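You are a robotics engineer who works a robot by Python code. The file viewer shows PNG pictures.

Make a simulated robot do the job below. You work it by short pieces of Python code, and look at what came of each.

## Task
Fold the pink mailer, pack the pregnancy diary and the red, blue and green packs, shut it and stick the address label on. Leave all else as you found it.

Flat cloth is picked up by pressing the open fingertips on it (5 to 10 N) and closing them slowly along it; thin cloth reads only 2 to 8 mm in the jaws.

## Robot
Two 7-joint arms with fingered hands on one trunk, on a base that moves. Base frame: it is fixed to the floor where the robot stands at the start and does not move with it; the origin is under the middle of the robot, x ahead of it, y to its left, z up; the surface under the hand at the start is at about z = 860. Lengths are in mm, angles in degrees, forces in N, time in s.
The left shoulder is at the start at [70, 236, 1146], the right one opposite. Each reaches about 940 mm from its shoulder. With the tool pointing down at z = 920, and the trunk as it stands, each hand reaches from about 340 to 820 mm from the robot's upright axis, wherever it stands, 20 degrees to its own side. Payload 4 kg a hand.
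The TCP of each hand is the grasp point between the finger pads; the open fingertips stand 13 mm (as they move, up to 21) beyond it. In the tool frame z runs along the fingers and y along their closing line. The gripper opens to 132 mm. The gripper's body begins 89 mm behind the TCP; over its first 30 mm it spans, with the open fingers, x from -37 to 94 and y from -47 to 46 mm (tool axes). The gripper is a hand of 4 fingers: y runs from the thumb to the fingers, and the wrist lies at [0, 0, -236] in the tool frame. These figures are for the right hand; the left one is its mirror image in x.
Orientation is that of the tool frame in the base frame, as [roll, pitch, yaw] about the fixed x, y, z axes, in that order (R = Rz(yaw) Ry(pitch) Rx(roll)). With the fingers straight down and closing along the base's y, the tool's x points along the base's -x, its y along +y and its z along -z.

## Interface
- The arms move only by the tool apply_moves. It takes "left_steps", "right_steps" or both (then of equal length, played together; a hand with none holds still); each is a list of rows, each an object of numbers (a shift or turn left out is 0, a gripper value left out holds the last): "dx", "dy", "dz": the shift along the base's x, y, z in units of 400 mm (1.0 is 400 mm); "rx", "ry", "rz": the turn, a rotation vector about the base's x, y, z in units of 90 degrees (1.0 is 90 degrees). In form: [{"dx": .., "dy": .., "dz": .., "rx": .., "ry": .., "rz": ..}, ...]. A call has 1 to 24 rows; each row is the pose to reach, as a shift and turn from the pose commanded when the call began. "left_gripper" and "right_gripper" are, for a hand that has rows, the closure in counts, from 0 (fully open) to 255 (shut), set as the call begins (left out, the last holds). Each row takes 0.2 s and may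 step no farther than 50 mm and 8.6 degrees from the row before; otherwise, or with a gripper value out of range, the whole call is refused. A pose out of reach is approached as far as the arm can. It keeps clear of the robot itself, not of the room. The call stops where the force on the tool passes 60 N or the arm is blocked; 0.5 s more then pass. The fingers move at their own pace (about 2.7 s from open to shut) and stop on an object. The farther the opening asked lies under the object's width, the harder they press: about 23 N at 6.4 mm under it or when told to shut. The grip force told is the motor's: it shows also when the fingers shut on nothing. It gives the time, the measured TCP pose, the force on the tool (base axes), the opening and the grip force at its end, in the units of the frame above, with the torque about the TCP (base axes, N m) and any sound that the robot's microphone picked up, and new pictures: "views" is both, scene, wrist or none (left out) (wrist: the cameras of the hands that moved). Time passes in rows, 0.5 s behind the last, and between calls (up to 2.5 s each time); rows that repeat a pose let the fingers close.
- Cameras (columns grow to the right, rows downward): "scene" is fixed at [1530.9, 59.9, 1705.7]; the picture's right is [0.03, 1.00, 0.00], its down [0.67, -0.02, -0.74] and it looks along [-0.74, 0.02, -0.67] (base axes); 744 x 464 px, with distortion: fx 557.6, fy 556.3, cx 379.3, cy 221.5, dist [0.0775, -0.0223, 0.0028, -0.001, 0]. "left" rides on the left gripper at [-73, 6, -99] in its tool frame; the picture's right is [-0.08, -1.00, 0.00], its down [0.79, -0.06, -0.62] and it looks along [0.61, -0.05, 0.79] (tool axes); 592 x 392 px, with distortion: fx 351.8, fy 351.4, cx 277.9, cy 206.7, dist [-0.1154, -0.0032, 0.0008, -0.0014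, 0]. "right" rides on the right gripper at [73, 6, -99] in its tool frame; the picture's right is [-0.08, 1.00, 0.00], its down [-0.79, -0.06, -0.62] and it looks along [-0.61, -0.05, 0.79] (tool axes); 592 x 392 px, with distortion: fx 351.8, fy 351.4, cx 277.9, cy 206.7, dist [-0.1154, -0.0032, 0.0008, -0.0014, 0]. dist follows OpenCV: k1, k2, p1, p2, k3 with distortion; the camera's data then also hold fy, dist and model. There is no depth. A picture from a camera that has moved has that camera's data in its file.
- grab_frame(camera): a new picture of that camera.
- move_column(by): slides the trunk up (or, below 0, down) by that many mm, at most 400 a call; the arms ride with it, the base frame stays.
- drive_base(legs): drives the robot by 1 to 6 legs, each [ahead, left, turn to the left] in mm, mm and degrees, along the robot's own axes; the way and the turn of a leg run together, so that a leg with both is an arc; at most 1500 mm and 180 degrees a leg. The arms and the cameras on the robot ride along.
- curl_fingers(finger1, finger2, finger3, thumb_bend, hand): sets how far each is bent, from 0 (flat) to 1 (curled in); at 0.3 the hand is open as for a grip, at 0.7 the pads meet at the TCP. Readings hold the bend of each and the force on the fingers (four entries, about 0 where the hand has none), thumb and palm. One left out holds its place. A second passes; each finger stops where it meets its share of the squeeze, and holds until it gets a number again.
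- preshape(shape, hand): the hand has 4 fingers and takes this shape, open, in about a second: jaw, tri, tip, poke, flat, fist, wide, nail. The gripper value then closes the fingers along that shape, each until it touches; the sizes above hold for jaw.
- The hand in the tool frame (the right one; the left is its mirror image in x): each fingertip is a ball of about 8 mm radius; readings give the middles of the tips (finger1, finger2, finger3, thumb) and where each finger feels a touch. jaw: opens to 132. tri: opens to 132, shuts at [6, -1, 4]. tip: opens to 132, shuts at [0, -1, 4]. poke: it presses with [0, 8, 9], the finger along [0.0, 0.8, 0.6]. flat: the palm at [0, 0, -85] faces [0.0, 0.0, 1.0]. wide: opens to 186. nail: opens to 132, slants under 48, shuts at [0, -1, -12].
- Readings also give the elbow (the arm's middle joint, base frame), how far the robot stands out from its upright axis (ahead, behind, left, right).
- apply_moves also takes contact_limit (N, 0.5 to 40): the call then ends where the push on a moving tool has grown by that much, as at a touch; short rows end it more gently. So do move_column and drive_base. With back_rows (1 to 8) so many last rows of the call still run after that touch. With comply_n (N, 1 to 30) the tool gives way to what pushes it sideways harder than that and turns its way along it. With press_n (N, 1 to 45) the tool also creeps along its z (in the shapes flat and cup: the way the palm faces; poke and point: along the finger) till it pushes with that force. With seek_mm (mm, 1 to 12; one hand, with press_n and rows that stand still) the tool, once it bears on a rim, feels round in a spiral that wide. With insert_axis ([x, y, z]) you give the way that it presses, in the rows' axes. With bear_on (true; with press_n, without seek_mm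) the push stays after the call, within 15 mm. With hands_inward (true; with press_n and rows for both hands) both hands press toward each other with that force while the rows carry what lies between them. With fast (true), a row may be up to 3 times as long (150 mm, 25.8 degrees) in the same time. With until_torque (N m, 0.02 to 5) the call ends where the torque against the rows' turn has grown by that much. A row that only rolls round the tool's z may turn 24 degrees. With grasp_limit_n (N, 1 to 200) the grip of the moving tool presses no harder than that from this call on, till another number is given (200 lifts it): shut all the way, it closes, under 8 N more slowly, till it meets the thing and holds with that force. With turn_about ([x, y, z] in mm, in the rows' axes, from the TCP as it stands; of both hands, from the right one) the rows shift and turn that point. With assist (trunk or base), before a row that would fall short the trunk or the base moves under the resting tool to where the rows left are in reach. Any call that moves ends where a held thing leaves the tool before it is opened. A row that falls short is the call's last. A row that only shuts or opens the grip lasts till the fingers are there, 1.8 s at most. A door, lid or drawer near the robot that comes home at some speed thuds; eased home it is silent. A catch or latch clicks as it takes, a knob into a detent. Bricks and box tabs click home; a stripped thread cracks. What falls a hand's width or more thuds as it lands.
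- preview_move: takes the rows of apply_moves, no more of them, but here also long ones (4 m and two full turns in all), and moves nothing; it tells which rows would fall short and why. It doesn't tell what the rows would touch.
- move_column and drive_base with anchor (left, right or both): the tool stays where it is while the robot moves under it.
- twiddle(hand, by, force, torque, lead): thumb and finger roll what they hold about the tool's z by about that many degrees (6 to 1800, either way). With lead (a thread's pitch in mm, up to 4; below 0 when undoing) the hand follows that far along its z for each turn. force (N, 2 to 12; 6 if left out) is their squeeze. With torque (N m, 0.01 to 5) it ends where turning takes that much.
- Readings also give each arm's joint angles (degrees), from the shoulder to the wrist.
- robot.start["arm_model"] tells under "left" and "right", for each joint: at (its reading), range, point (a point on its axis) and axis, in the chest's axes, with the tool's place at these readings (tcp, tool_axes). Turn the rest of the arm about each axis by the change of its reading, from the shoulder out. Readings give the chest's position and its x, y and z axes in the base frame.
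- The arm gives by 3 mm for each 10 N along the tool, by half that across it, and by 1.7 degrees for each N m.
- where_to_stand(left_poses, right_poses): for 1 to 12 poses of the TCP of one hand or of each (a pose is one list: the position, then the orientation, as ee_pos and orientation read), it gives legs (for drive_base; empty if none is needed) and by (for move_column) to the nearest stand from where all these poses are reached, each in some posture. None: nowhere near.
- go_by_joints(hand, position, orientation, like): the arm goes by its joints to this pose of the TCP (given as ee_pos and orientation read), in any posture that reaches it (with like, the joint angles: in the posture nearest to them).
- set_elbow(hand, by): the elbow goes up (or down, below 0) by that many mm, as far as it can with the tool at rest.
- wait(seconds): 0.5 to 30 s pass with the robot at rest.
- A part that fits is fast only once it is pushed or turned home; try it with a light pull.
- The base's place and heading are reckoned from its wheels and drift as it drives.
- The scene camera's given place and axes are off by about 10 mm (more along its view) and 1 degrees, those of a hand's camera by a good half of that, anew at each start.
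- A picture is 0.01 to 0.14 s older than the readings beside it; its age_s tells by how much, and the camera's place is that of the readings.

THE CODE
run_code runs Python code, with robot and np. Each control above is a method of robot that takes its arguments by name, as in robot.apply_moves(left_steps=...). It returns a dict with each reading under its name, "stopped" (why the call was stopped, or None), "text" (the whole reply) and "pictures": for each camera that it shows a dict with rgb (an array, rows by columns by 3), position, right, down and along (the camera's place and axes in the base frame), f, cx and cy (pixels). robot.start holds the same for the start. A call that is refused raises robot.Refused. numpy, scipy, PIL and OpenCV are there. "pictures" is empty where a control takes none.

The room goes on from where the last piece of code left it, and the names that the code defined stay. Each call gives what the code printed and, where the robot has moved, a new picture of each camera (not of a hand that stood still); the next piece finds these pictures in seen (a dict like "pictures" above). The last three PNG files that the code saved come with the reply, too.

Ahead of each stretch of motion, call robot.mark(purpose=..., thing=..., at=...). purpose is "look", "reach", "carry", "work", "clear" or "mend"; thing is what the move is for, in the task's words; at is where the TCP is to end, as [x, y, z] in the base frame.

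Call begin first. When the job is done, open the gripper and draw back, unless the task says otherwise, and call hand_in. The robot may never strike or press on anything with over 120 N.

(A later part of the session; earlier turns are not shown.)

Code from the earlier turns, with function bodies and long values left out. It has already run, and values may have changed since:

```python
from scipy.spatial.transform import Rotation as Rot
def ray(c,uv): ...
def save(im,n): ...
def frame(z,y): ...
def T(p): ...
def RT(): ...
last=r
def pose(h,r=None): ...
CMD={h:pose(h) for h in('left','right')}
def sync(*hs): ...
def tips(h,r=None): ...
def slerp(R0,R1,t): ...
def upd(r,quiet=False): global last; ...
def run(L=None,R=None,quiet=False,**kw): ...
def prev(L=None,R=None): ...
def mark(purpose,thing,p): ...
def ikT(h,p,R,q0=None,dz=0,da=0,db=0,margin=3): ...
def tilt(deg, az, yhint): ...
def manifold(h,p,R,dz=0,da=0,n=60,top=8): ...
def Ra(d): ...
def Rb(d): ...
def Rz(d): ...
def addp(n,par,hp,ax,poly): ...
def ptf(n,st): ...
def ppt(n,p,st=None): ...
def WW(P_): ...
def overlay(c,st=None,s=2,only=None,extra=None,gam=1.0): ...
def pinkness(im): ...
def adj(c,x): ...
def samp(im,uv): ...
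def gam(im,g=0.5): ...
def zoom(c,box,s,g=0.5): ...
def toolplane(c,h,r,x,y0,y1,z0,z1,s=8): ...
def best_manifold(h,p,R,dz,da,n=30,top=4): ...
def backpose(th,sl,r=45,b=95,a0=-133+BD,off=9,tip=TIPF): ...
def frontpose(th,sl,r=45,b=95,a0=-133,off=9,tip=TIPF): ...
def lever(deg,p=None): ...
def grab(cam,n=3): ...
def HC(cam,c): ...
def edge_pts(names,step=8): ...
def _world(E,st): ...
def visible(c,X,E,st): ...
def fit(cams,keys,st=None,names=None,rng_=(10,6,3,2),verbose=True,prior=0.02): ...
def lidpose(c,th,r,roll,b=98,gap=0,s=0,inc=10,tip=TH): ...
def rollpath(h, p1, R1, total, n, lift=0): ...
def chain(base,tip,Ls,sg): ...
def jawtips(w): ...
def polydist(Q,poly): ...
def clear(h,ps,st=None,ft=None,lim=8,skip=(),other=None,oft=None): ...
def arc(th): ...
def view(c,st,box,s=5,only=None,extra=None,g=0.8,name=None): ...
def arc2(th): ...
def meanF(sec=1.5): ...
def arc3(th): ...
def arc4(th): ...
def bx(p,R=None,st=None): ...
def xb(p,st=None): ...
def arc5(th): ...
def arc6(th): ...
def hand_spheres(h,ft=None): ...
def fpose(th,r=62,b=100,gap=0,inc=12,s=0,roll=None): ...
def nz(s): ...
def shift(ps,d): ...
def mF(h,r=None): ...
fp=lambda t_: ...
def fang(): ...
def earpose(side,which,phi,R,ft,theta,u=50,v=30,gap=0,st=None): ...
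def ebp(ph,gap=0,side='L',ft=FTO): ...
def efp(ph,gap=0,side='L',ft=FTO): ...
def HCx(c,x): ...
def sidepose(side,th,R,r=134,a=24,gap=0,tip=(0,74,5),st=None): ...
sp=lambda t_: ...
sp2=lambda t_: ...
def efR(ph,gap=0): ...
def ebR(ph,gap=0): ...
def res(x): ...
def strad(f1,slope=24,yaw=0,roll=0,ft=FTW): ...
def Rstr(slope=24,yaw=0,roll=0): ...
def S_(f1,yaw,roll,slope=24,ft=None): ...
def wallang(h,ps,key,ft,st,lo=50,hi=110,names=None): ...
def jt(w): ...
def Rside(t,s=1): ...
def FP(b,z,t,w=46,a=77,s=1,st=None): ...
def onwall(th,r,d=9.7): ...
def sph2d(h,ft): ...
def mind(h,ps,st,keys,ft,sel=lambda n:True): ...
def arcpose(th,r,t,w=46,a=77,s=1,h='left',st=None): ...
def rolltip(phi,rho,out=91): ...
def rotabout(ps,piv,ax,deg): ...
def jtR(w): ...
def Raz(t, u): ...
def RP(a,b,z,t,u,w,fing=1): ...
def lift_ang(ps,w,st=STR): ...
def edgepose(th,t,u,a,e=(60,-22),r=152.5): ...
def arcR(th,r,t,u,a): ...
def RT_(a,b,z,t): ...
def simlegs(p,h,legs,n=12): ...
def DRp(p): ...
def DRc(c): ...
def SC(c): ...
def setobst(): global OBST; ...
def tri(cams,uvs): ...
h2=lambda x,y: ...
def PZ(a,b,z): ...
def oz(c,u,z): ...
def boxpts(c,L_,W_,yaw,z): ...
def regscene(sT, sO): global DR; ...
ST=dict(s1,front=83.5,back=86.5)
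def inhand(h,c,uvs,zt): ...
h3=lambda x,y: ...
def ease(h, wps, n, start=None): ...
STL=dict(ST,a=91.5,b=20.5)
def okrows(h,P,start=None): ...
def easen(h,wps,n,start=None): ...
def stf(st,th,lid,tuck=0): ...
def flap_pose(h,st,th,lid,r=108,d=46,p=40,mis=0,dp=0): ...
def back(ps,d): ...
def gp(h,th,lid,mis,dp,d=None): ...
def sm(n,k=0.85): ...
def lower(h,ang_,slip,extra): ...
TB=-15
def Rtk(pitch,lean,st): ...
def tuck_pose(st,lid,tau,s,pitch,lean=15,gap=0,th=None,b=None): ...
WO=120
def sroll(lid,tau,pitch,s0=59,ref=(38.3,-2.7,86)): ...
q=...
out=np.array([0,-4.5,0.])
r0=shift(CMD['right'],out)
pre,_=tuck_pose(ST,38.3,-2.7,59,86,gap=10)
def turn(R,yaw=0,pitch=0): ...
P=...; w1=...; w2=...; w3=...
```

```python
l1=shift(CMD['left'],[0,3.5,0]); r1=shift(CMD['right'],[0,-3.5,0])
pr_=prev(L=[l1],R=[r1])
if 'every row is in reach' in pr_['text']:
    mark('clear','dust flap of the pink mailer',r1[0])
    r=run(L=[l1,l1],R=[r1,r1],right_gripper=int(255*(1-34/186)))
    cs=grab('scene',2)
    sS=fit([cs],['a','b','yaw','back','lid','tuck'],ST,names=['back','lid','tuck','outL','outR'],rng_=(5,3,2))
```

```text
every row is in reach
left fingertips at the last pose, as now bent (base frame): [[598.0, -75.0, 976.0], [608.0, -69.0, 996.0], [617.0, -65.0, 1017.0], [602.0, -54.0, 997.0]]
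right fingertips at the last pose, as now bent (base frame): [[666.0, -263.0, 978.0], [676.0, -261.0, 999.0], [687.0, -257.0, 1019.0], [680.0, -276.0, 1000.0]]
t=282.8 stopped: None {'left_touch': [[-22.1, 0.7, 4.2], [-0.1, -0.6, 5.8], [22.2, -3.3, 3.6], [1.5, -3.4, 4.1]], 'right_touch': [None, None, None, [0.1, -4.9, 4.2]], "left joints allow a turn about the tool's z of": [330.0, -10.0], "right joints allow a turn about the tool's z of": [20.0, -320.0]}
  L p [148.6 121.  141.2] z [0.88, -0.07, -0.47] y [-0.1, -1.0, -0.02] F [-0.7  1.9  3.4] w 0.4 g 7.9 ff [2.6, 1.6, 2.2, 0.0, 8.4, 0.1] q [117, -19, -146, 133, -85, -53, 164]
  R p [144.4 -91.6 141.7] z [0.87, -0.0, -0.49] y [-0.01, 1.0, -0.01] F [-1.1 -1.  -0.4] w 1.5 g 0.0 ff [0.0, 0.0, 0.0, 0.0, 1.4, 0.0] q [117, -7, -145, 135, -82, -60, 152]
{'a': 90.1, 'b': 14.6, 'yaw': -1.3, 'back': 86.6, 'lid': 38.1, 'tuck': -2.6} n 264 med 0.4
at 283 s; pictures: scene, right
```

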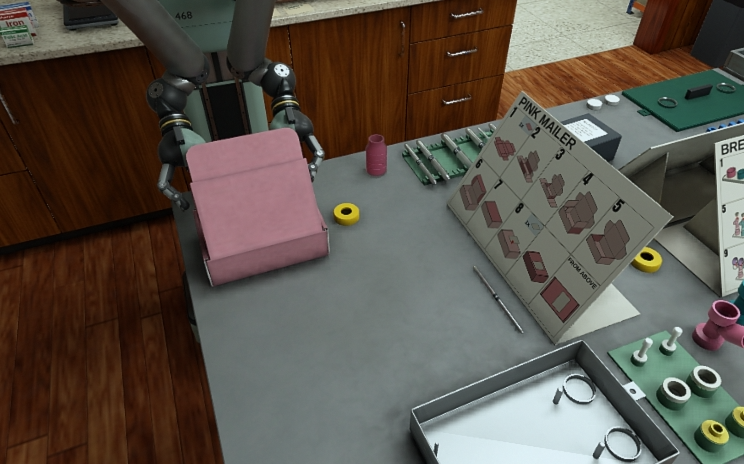

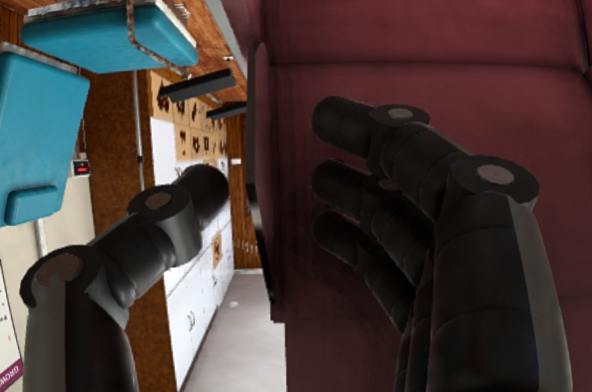

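```python
ST.update(a=90.0,b=14.7,yaw=-1.5,back=86.6,lid=38.1,tuck=-2.6,dfR=86)
r0=CMD['right']
pre,_=tuck_pose(ST,38.1,-2.6,59,86,gap=10)
w1=(back(r0,44)[0]+[0,-14,0],turn(r0[1],30,12))
w2=(np.array([48,-108,248.]),slerp(w1[1],pre[1],0.52))
w3=(pre[0]+[-20,-30,42],slerp(w1[1],pre[1],0.92))
P=easen('right',[w1,w2,w3,pre],22); print(len(P))
for i,b_ in enumerate(P):
    for w in (min(WO,34+49*0.2*max(0,i-3)),min(WO,34+69*0.2*(i+1))):
        c_=clear('right',b_,ST,jtR(w),lim=12,other=CMD['left'],oft=last['left_fingertips'])
        if c_: print(b_[0].round(0),round(w),c_)
pr_=prev(R=P)
if 'every row is in reach' in pr_['text']:
    mark('reach','tuck flap of the pink mailer',pre[0])
    r=run(R=P,right_gripper=int(255*(1-WO/186)))
    print(r['right_fingertips'])
    cr=grab('right',3); cs=grab('scene',3)
    sS=fit([cs],['a','b','yaw','back','lid','tuck'],ST,names=['back','lid','tuck','outL','outR'],rng_=(5,3,2))
    view(cs,sS,(130,60,400,300),s=3,name='s.png',extra=tips('right'))
    save(overlay(cr,sS,s=2,gam=0.7,extra=tips('right')),'r.png')
```

```text
24
[142. -94. 142.] 34 dfR/thumb.tip:9.8
[141. -95. 143.] 34 dfR/thumb.tip:10.1
[139. -95. 143.] 34 dfR/thumb.tip:10.6
[137. -96. 145.] 34 dfR/thumb.tip:11.3
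[ 74.  -8. 271.] 120 tuck/thumb.tip:12.0
[ 74.  -8. 271.] 120 tuck/thumb.tip:12.0
[ 76.  -4. 266.] 120 tuck/thumb.tip:10.8
[ 76.  -4. 266.] 120 tuck/thumb.tip:10.8
[ 78.  -2. 262.] 120 tuck/thumb.tip:10.3
[ 78.  -2. 262.] 120 tuck/thumb.tip:10.3
[ 79.   0. 259.] 120 tuck/thumb.tip:9.8
[ 79.   0. 259.] 120 tuck/thumb.tip:9.8
every row is in reach
right fingertips at the last pose, as now bent (base frame): [[566.0, -230.0, 1106.0], [559.0, -209.0, 1113.0], [551.0, -188.0, 1118.0], [607.0, -193.0, 1119.0]]
t=285.2 stopped: None {'left_touch': [[-22.0, 0.7, 3.8], [0.2, -1.0, 5.4], [23.0, -1.8, 5.6], [-0.1, -4.5, 4.4]], 'right hand out of reach, approached as far as the arm can': 'row 6 (row 6: joint 3 at its end (1 is at the shoulder); short by 3.0 mm and 2.0 degrees)', "right joints allow a turn about the tool's z of": [320.0, -270.0]}
  L p [148.8 121.2 141.2] z [0.88, -0.07, -0.47] y [-0.1, -0.99, -0.03] F [-0.8  1.4  2.5] w 0.4 g 8.3 ff [2.4, 0.8, 3.3, 0.0, 7.7, 0.0] q [118, -19, -146, 133, -85, -53, 164]
  R p [132.4 -99.5 146.6] z [0.83, 0.12, -0.54] y [-0.16, 0.99, -0.03] F [-0.6  0.2  0.7] w 119.2 g 0.2 ff [0.0, 0.1, 0.1, 0.0, 0.0, 0.0] q [123, 17, -147, 140, -39, -65, 91]
[[23.1, 68.1, 5.1], [0.4, 68.0, 4.9], [-22.8, 67.7, 4.5], [-0.3, -69.3, 3.8]]
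{'a': 90.4, 'b': 12.4, 'yaw': -1.2, 'back': 86.7, 'lid': 37.2, 'tuck': -1.8} n 262 med 0.42
at 285 s; pictures: scene, right, s.png, r.png
```

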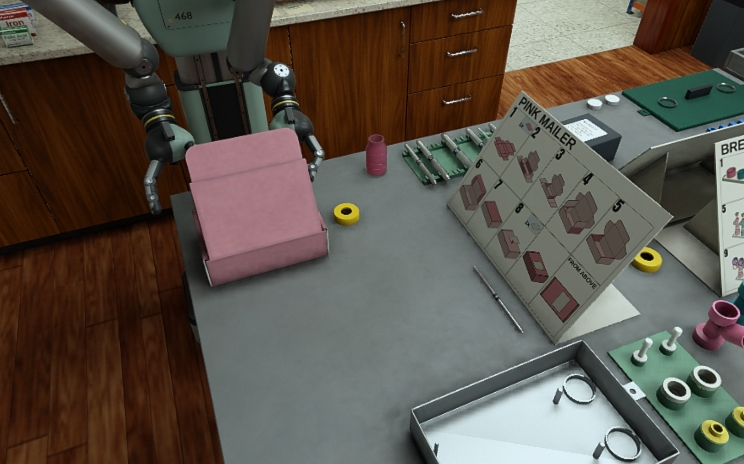

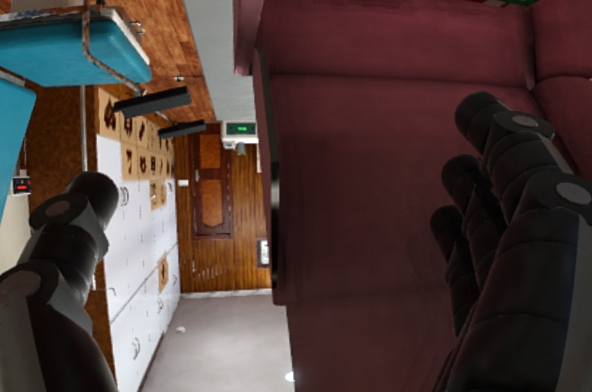

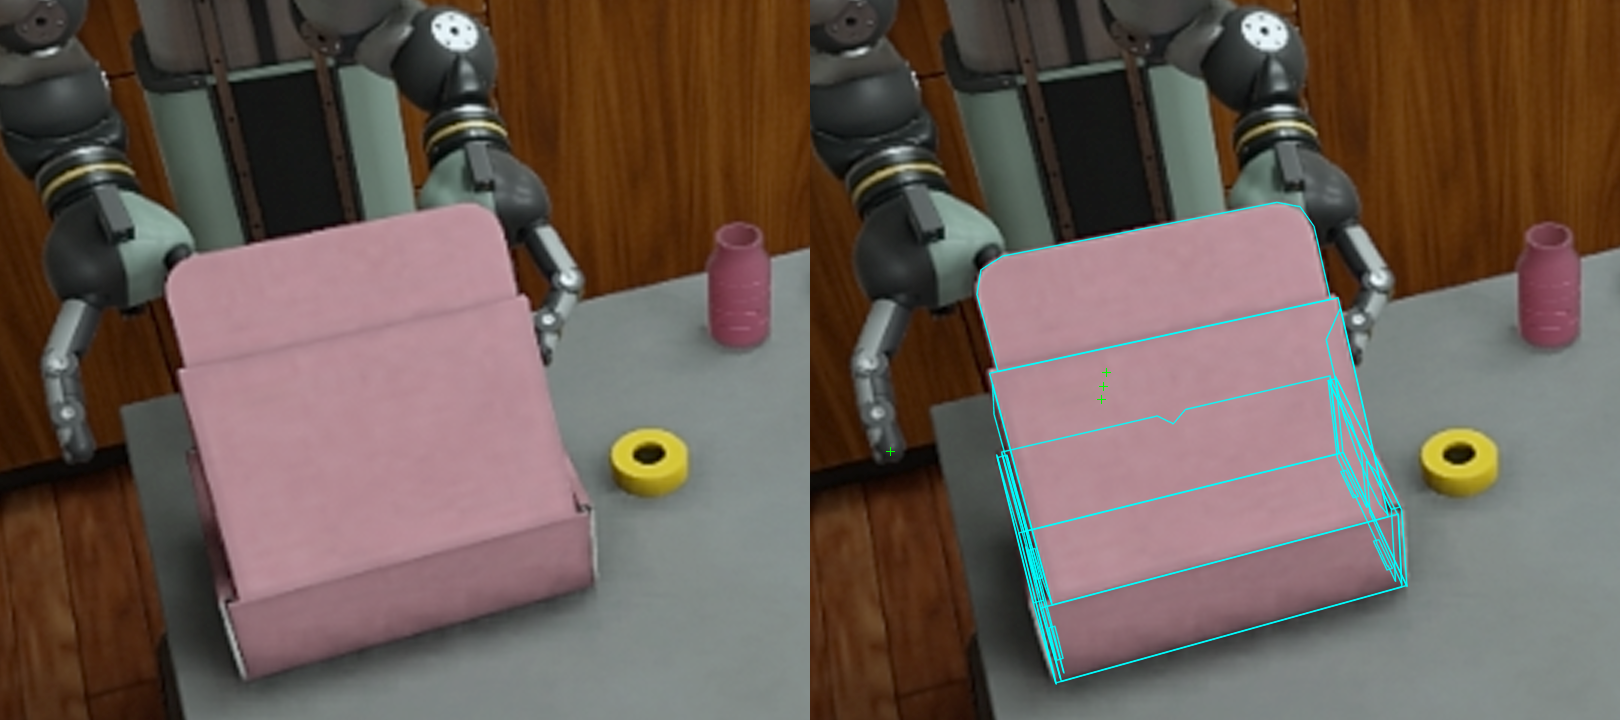

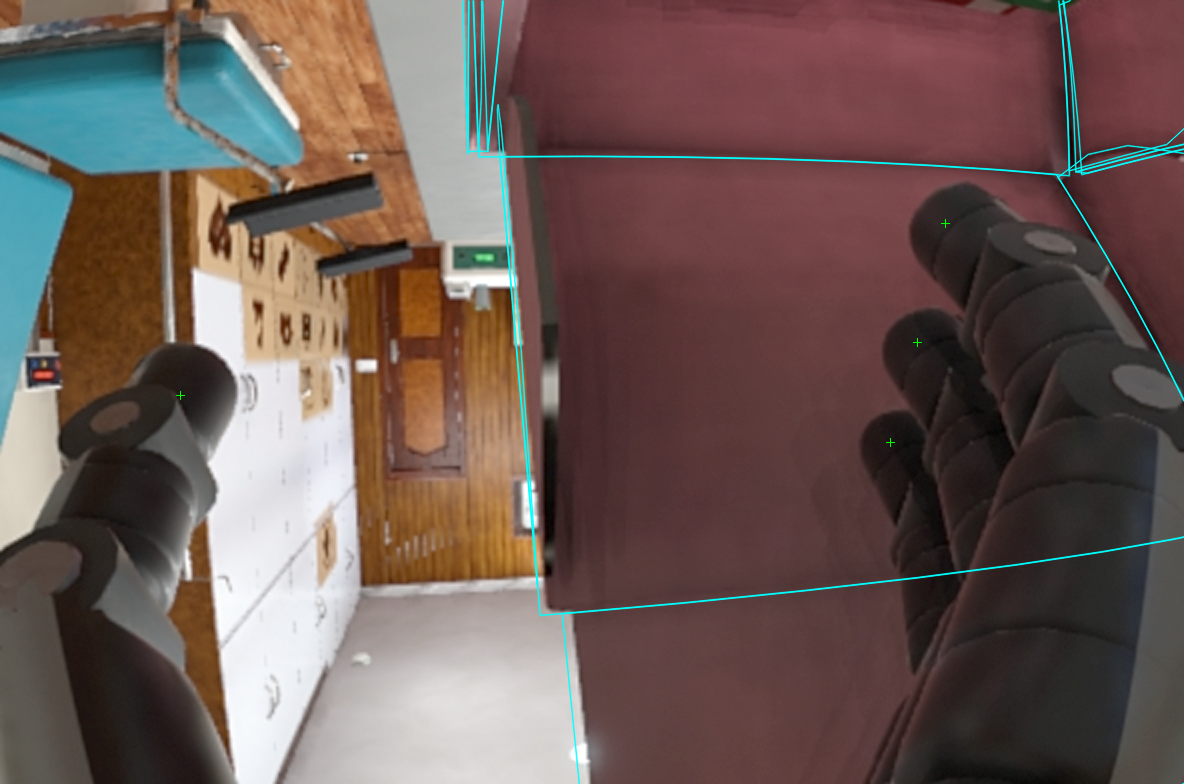

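```python
sync('right'); ST.update(a=90.4,b=12.6,yaw=-1.2,back=86.7,lid=37.2,tuck=-1.8,dfR=88)
r0=CMD['right']
pre,_=tuck_pose(ST,37.2,-1.8,59,86,gap=10)
def RYP(yaw,pitch,roll=0):
    p_=np.radians(pitch); R=frame([np.cos(p_),0,-np.sin(p_)],[0,1,0])
    return Rz(yaw)@R@Rz(-roll)
w1=(np.array([112,-116,160.]),RYP(36,42))
w2=(np.array([66,-122,240.]),RYP(62,62))
w3=(pre[0]+[-16,-34,42],slerp(w2[1],pre[1],0.85))
P=easen('right',[w1,w2,w3,pre],18); print(len(P))
q=np.array(last['right_joint angles'])
for i,b_ in enumerate(P):
    q,ep,er,pts=ikT('right',*b_,q0=q,margin=0)
    print(b_[0].round(0),np.round(q).astype(int),round(ep,1),clear('right',b_,ST,None,lim=14,other=CMD['left'],oft=last['left_fingertips']))
pr_=prev(R=P)
```

```text
22
[ 132. -100.  147.] [ 122   22 -147  140  -32  -65   80] 0.1 
[ 131. -100.  147.] [ 122   26 -147  140  -28  -64   72] 0.1 
[ 130. -101.  148.] [ 121   32 -147  141  -21  -63   60] 0.1 
[ 128. -103.  149.] [ 120   38 -147  141  -15  -60   47] 0.1 
[ 126. -105.  151.] [ 120   43 -147  141  -11  -55   37] 0.1 
[ 123. -107.  153.] [ 121   49 -147  141  -10  -48   29] 0.1 
[ 119. -111.  156.] [ 123   54 -147  140  -11  -40   23] 0.0 
[ 114. -114.  159.] [ 126   58 -147  139  -14  -29   19] 0.0 
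[ 106. -117.  171.] [ 132   59 -147  138  -20  -19   18] 0.0 
[  95. -118.  189.] [ 138   58 -146  138  -27   -9   19] 0.1 
[  84. -120.  209.] [ 143   56 -145  136  -32    2   19] 0.0 
[  73. -121.  229.] [ 147   53 -143  134  -35   12   17] 0.0 
[  66. -110.  248.] [ 148   48 -141  132  -37   19   15] 0.0 
[ 66. -86. 266.] [ 149   42 -137  129  -37   24   14] 0.0 tuck/thumb.tip:12.5
[ 65. -63. 283.] [ 149   36 -134  127  -37   29   13] 0.0 
[ 66. -43. 294.] [ 149   31 -131  124  -37   32   11] 0.0 
[ 69. -29. 291.] [ 148   28 -130  122  -37   33   10] 0.0 
[ 73. -19. 281.] [ 146   25 -130  121  -36   32   10] 0.0 
[ 77. -12. 272.] [ 145   24 -130  120  -36   31   10] 0.0 tuck/thumb.tip:13.2
[ 79.  -7. 266.] [ 144   23 -130  119  -36   30   10] 0.1 tuck/thumb.tip:11.5
[ 80.  -4. 263.] [ 143   22 -130  119  -35   30    9] 0.0 tuck/thumb.tip:10.9
[ 81.  -2. 260.] [ 143   21 -130  119  -35   30    9] 0.0 tuck/thumb.tip:10.2
every row is in reach
right fingertips at the last pose, as now bent (base frame): [[525.0, -245.0, 1106.0], [517.0, -224.0, 1112.0], [510.0, -203.0, 1118.0], [647.0, -180.0, 1123.0]]
at 285 s; pictures: scene
```

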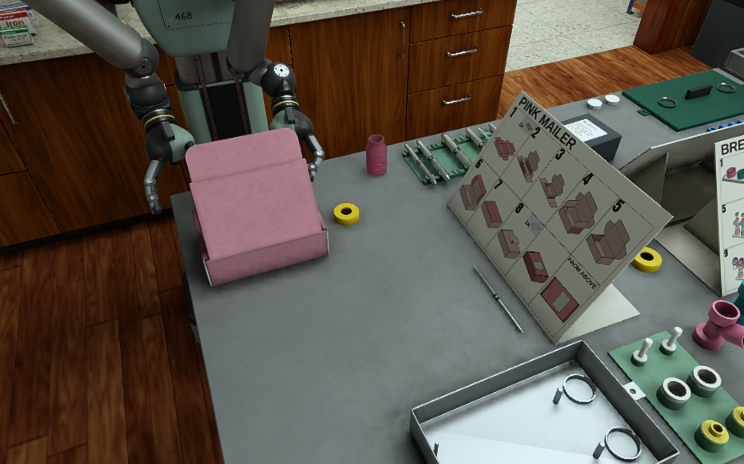

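```python
mark('reach','tuck flap of the pink mailer',pre[0])
r=run(R=P)
cr=grab('right',3); cs=grab('scene',3)
sS=fit([cs],['a','b','yaw','back','lid','tuck'],ST,names=['back','lid','tuck','outL','outR'],rng_=(5,3,2))
view(cs,sS,(130,60,400,300),s=3,name='s.png',extra=tips('right'))
save(overlay(cr,sS,s=2,gam=0.7,extra=tips('right')),'r.png')
```

```text
t=290.0 stopped: None {'left_touch': [[-22.5, -0.5, 4.1], [0.0, -1.0, 5.0], [23.0, -2.2, 3.7], [0.1, -4.6, 3.6]], "right joints allow a turn about the tool's z of": [170.0, -190.0]}
  L p [148.9 121.1 141. ] z [0.88, -0.07, -0.47] y [-0.09, -1.0, -0.03] F [-0.9  0.5  1.8] w 0.4 g 7.5 ff [2.3, 0.7, 3.9, 0.0, 7.8, 0.0] q [118, -19, -146, 133, -85, -53, 164]
  R p [ 78.4   0.5 263.6] z [0.08, 0.26, -0.96] y [-1.0, 0.04, -0.07] F [-0.5 -0.   0.4] w 120.1 g 0.1 ff [0.0, 0.0, 0.0, 0.0, 0.0, 0.0] q [132, 28, -115, 118, -52, 26, 5]
{'a': 90.3, 'b': 11.8, 'yaw': -1.0, 'back': 86.7, 'lid': 36.9, 'tuck': -1.6} n 264 med 0.43
at 290 s; pictures: scene, right, s.png, r.png
```

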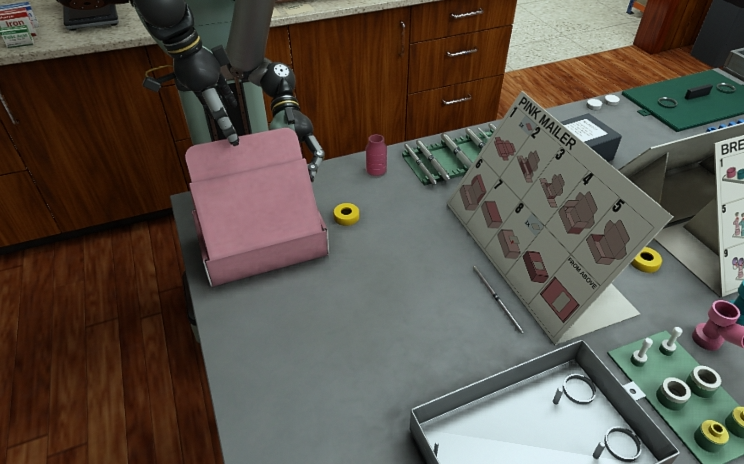

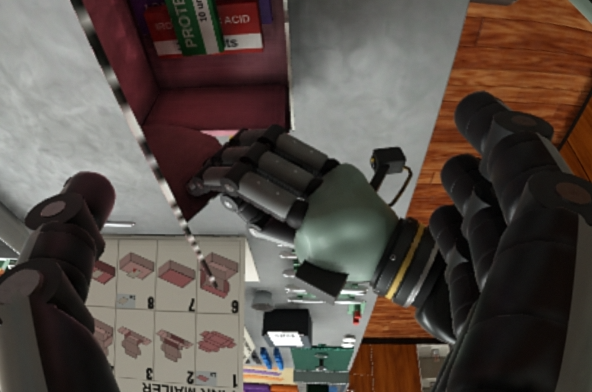

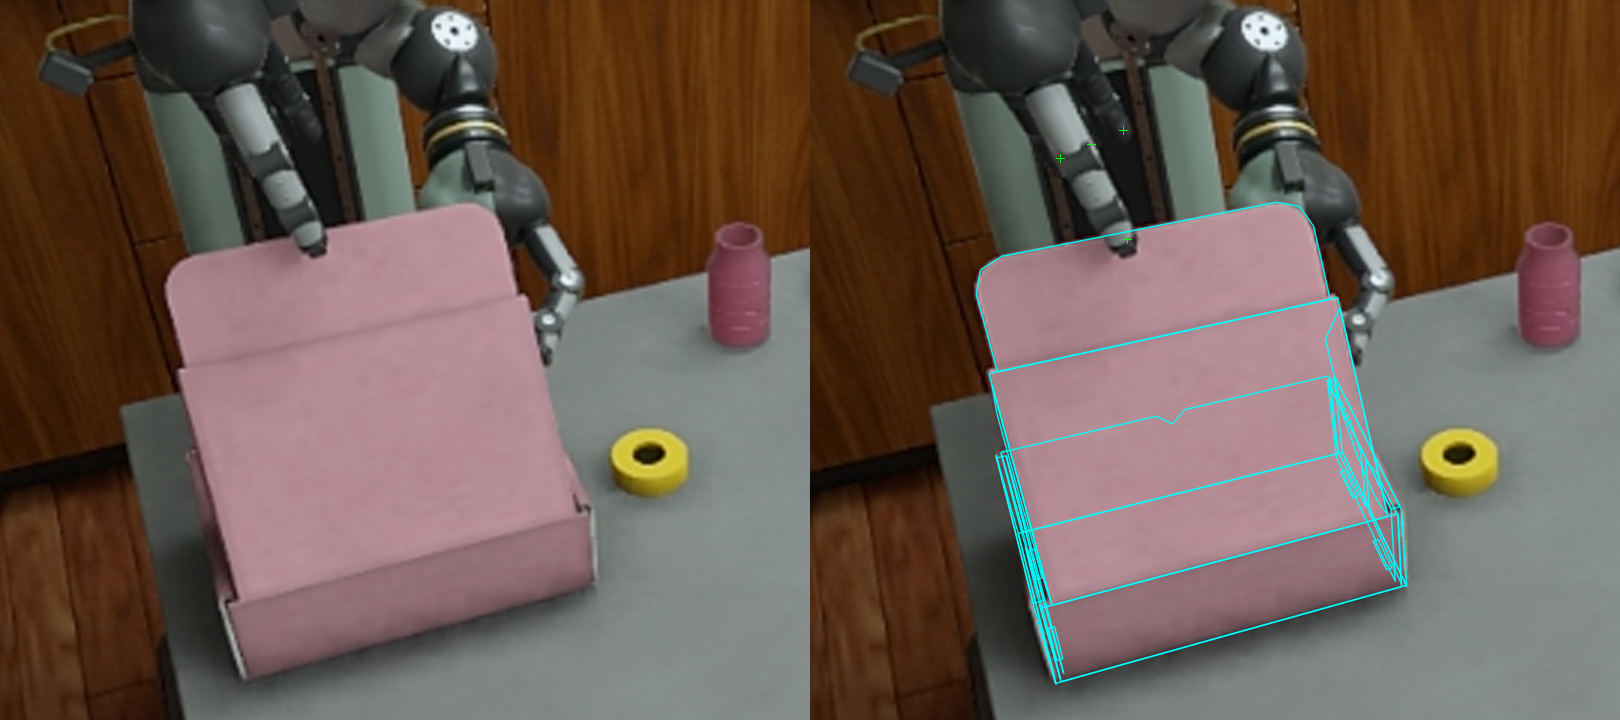

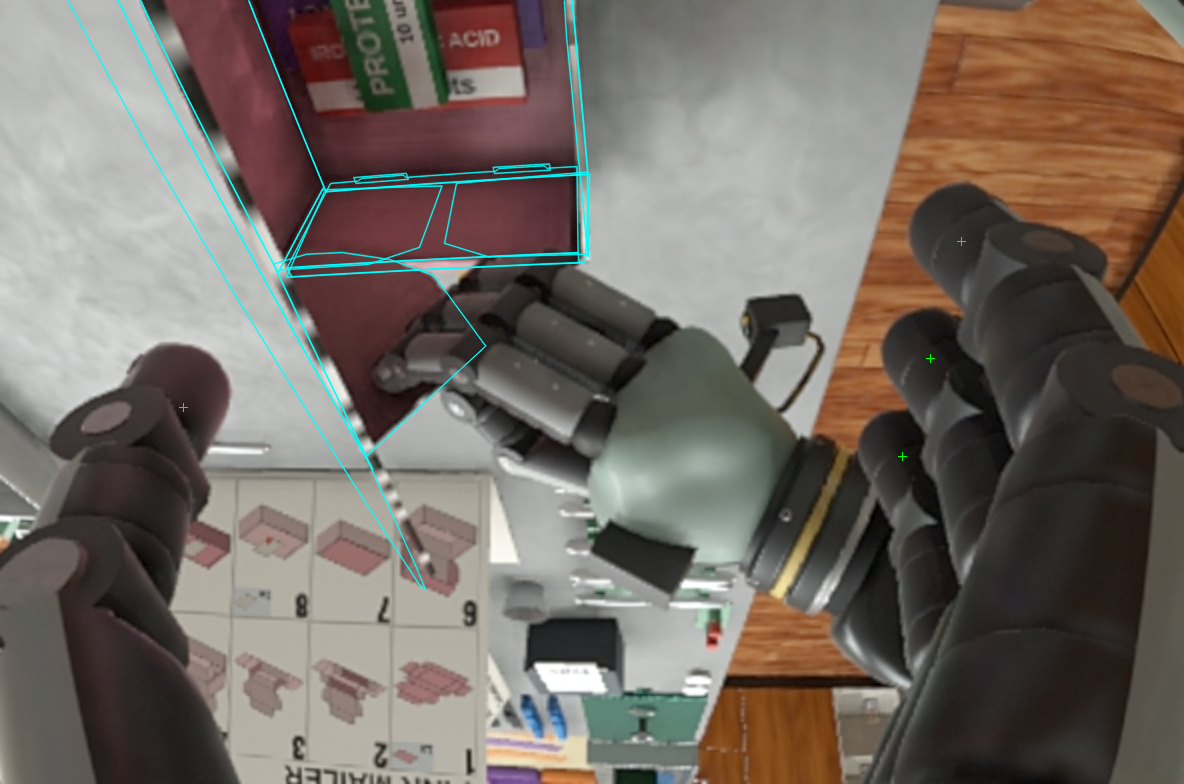

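```python
g=robot.grab_frame(camera='right'); print([k for k in g if k!='pictures'][:12])
if 'right_ee_pos' in g: upd(g)
print(CMD['right'][0])
# tuck edge line seen by the right camera
for u in [(172,45),(262,228),(348,405),(415,540)]:
    o=T(cr['position']); d=RT().T@ray(cr,h2(*u))[0]
    R_,t=ptf('tuck',sS); ol=(o-t)@R_; dl=d@R_; k=(444.5-ol[0])/dl[0]; print(u,(ol+k*dl).round(1),round(k))
sR=fit([cr],['a','b','lid'],sS,names=['front','inL','topL','dfL','back'],rng_=(5,3,2))
```

```text
['stopped', 'text', 'taken']
[ 81.2  -2.  260.4]
(172, 45) [444.5 -73.8   9.1] 108
(262, 228) [444.5 -43.4   9. ] 121
(348, 405) [444.5   1.7   7.6] 149
(415, 540) [444.5  60.5   5.6] 196
{'a': 91.4, 'b': 12.0, 'lid': 40.1} n 49 med 0.7
at 290 s; pictures: none, as the robot has not moved
```

```python
p,R=pose('right'); print((T(cr['position'])-p)@R, (T(cr['position'])-CMD['right'][0])@CMD['right'][1])
cl=grab('left',3)
s3=fit([cs,cr],['a','b','yaw','back','lid','tuck'],dict(sS,lid=39),names=['front','inL','topL','back','lid','tuck','outL','outR'],rng_=(6,4,3,2))
save(overlay(cr,s3,s=2,gam=0.7),'r.png'); save(overlay(cl,dict(s3,b=s3['b']+4.7,a=s3['a']-1),s=2,gam=0.5),'l.png')
```

```text
[ 72.4   7.7 -97.6] [  69.3   10.9 -100. ]
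{'a': 90.8, 'b': 12.5, 'yaw': -1.4, 'back': 87.1, 'lid': 39.6, 'tuck': -3.7} n 337 med 0.43
at 290 s; pictures: r.png, l.png
```

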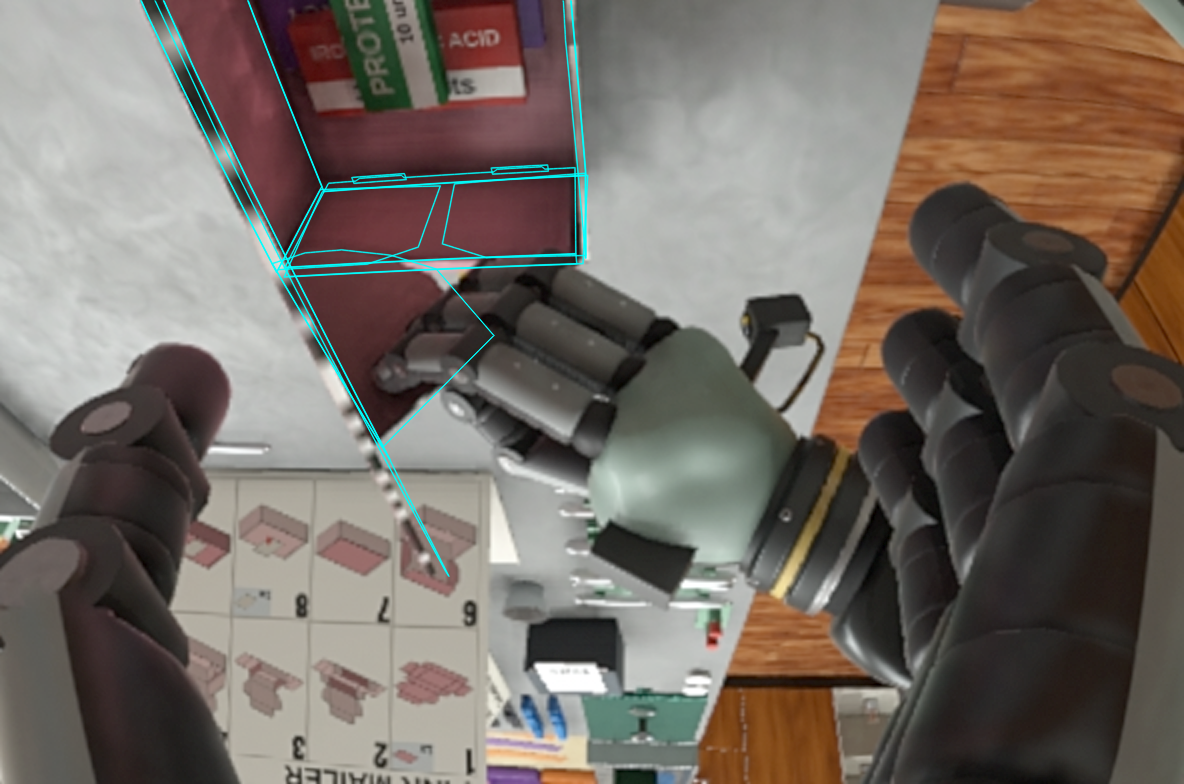

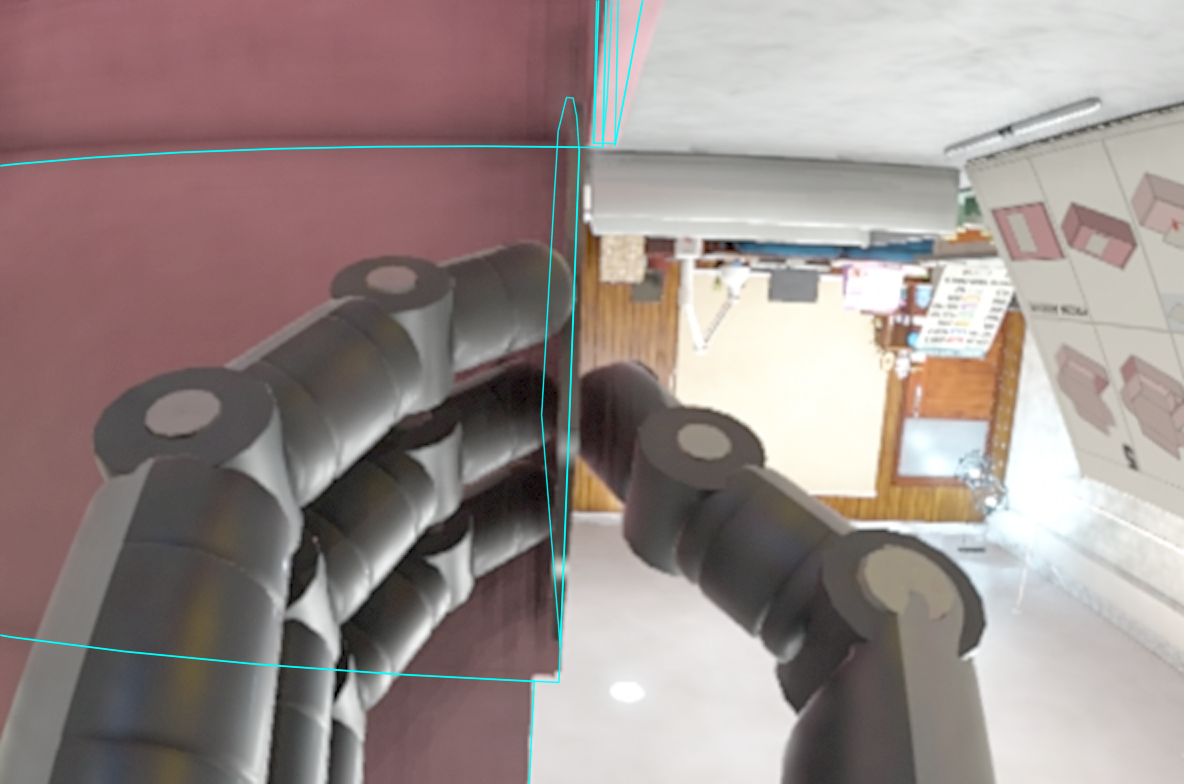

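```python
ST.update(a=90.8,b=12.5,yaw=-1.3,back=87.0,lid=39.3,tuck=-3.5,dfL=90,dfR=88)
R_,t=ptf('tuck',ST); print(((tips('right')[3]-t)@R_-[377,0,0]).round(1))
TH=np.array(last['right_fingertips'][3]); print(TH)
REF=(39.3,-3.5,86)
def tk(lid,tau,pitch,gap=0,s0=59.5,lean=15):
    s=s0-9.3*np.radians((lid-REF[0])+(tau-REF[1])-(REF[2]-pitch))
    return tuck_pose(ST,lid,tau,s,pitch,lean=lean,gap=gap,th=TH)
off=np.array([1.5,-1.3,-1.7])  # the arm rests about this far from its command here
sync('right'); CMD['right']=(CMD['right'][0]+off*0.5,CMD['right'][1])
wp=[tk(39.3,-3.5,86)[0]]+[tk(39.3+1.5*u,-3.5+83.5*u,86-12*u)[0] for u in np.linspace(0.1,1,10)]
P=ease('right',wp,15); print(okrows('right',P),P[-1][0])
prev(R=P)
```

```text
[ 62.6 -12.6 -27.8]
[  0.1 -70.3   4.1]
True [ 40.6   2.7 166.5]
every row is in reach
right fingertips at the last pose, as now bent (base frame): [[490.0, -251.0, 997.0], [482.0, -231.0, 1003.0], [475.0, -210.0, 1009.0], [610.0, -195.0, 1041.0]]
at 290 s; pictures: scene
```

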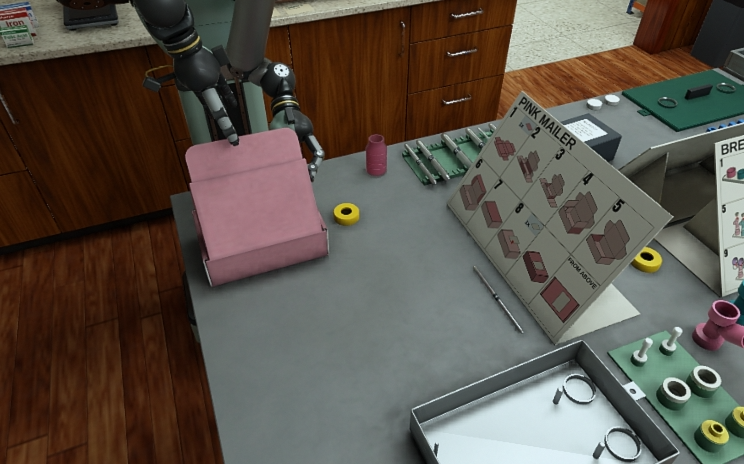

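```python
STL=dict(ST,a=ST['a']-1,b=ST['b']+4.7)
for tau in (20,30,40,45,50,60,70,80):
    print(tau,clear('left',pose('left'),dict(STL,tuck=tau),None,lim=12,skip=('dfL','lid')))
```

```text
20 
30 
40 tuck/f3:5.3
45 tuck/f3:-0.2 tuck/body:11.0
50 tuck/f3:-4.7 tuck/body:10.6
60 tuck/f3:-9.0 tuck/f2:7.5
70 tuck/f3:-10.5 tuck/f2:-0.6
80 tuck/f3:-9.9 tuck/f2:-6.6
at 290 s; pictures: none, as the robot has not moved
```

```python
wp=[tk(39.3,-3.5,86)[0]]+[tk(39.3,-3.5+39.5*u,86-6*u)[0] for u in np.linspace(0.2,1,5)]
P=ease('right',wp,9)
mark('work','tuck flap of the pink mailer',P[-1][0])
r=run(R=P); print(P[-1][0],r['right_fingertips'],r.get('right_touch'))
def look(st,keys=('a','b','yaw','lid','tuck'),cams=('scene','right'),rng_=(8,5,3,2)):
    global cs,cr,cl
    cs=grab('scene',3); cr=grab('right',3)
    cc=[{'scene':cs,'right':cr}[c] for c in cams]
    s=fit(cc,list(keys),st,names=['front','back','lid','tuck','outL','outR'],rng_=rng_)
    view(cs,s,(130,80,400,300),s=3,name='s.png'); save(overlay(cr,s,s=2,gam=0.7),'r.png')
    R_,t=ptf('tuck',s); print('thumb on tuck',((tips('right')[3]-t)@R_-[377,0,0]).round(1))
    return s
s3=look(dict(ST,tuck=30,lid=40))
```

```text
t=292.2 stopped: None {'left_touch': [[-20.6, -0.4, 3.9], [-0.6, -2.2, 5.2], [23.8, -1.2, 3.9], [0.4, -4.8, 4.2]], 'right_touch': [None, None, None, [0.2, -65.7, 7.9]], "right joints allow a turn about the tool's z of": [160.0, -190.0]}
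  L p [149.5 120.8 139.1] z [0.88, -0.07, -0.47] y [-0.1, -0.99, -0.03] F [-0.2 -1.  -5.8] w 1.2 g 7.8 ff [1.0, 0.5, 5.3, 0.0, 6.0, 0.0] q [117, -19, -146, 133, -85, -53, 164]
  R p [ 43.3   2.3 216.8] z [0.2, 0.26, -0.95] y [-0.98, 0.07, -0.18] F [ 0.9 -0.1  5.3] w 120.2 g 0.0 ff [0.1, 0.0, 0.0, 0.0, 5.4, 0.1] q [129, 29, -114, 131, -51, 9, 14]
[ 41.1   0.8 215.3] [[23.1, 68.1, 5.1], [0.4, 68.0, 4.9], [-22.8, 67.7, 4.5], [0.3, -71.7, 3.4]] [None, None, None, [0.2, -65.7, 7.9]]
{'a': 91.3, 'b': 16.7, 'yaw': -3.2, 'lid': 40.8, 'tuck': 26.2} n 345 med 0.6
thumb on tuck [ 51.7 -17.4 -10.5]
at 292 s; pictures: scene, right, s.png, r.png
```

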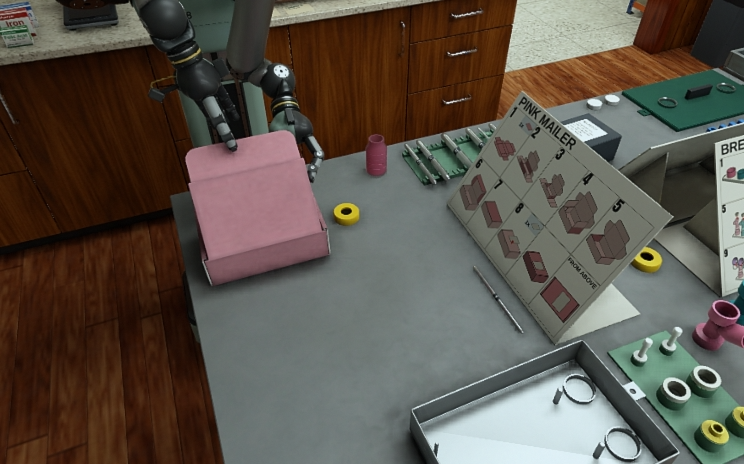

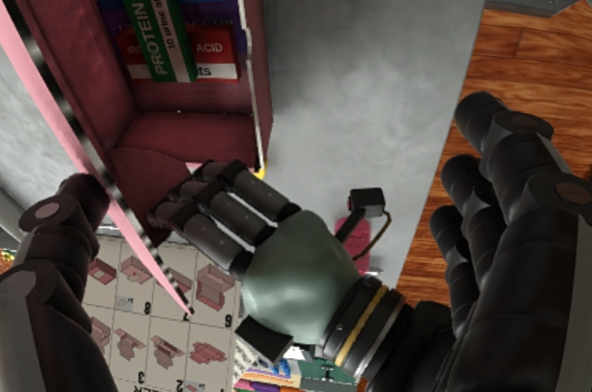

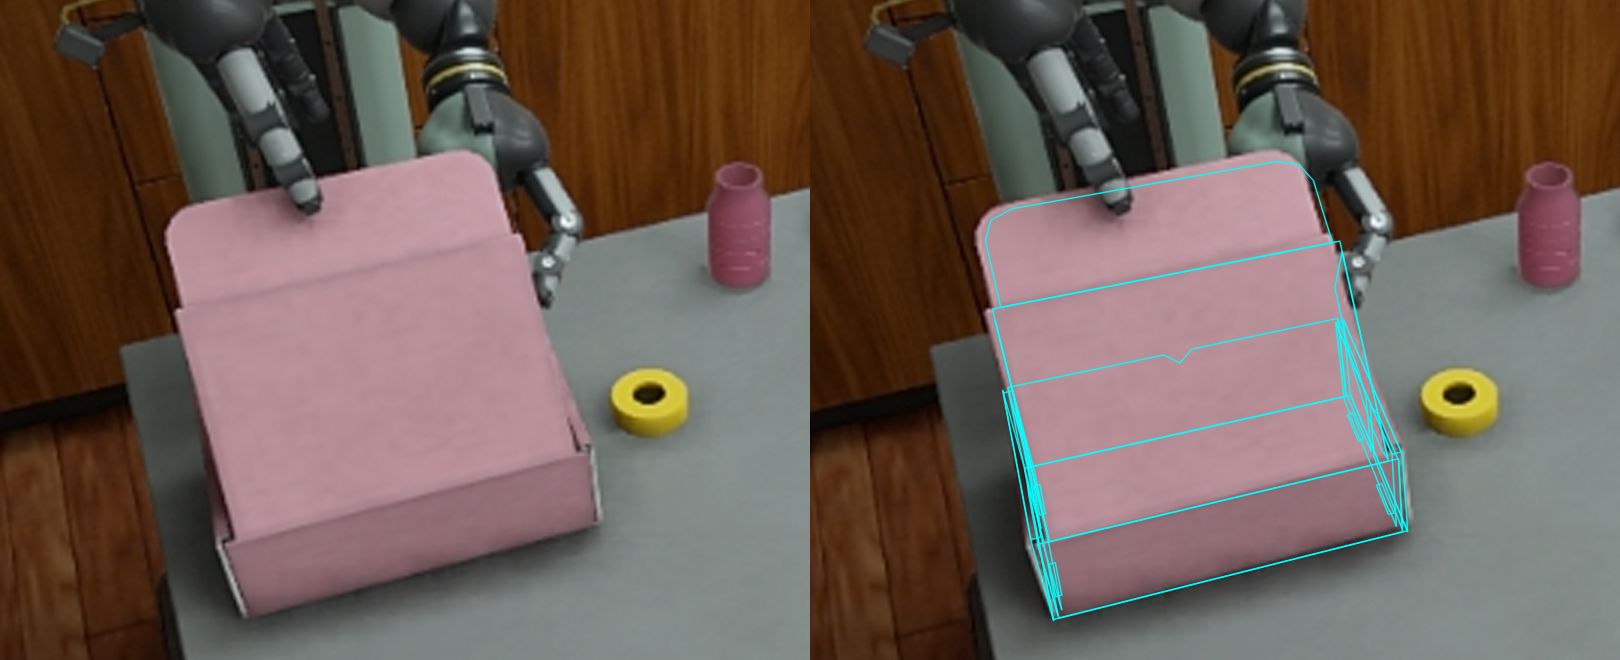

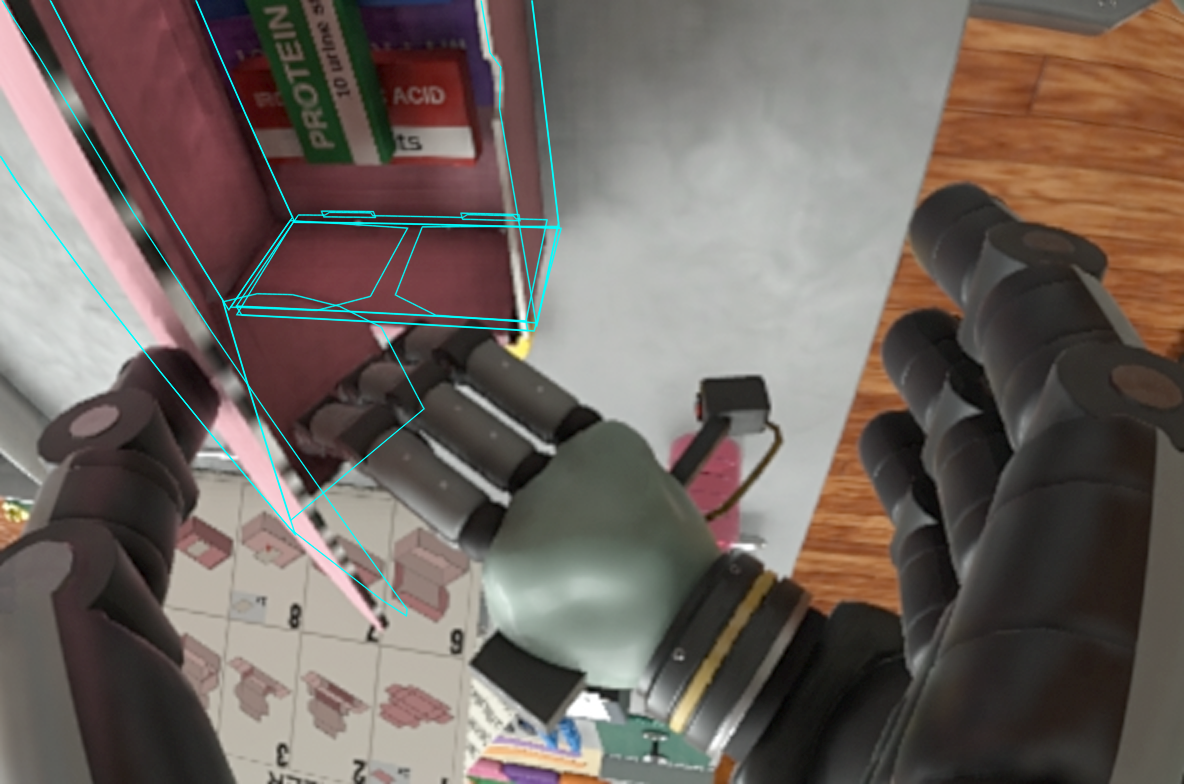

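```python
s4=fit([cs,cr],['a','b','yaw','z','roll','pitch','lid','tuck'],dict(ST,tuck=14,lid=45,roll=2.5,z=7,b=13),names=['front','back','lid','tuck','outL','outR'],rng_=(10,6,4,3,2))
view(cs,s4,(130,80,400,300),s=3,name='s.png'); save(overlay(cr,s4,s=2,gam=0.7),'r.png')
R_,t=ptf('tuck',s4); print('thumb on tuck',((tips('right')[3]-t)@R_-[377,0,0]).round(1))
print(last['left_moment'],last['right_moment'])
```

```text
{'a': 97.4, 'b': 20.4, 'yaw': -4.2, 'z': -1.4, 'roll': 2.3, 'pitch': -3.5, 'lid': 44.0, 'tuck': 5.0} n 409 med 0.54
thumb on tuck [ 47.5 -12.2 -10.2]
[0.08, 0.01, -0.06] [0.07, -0.41, -0.02]
at 292 s; pictures: s.png, r.png
```

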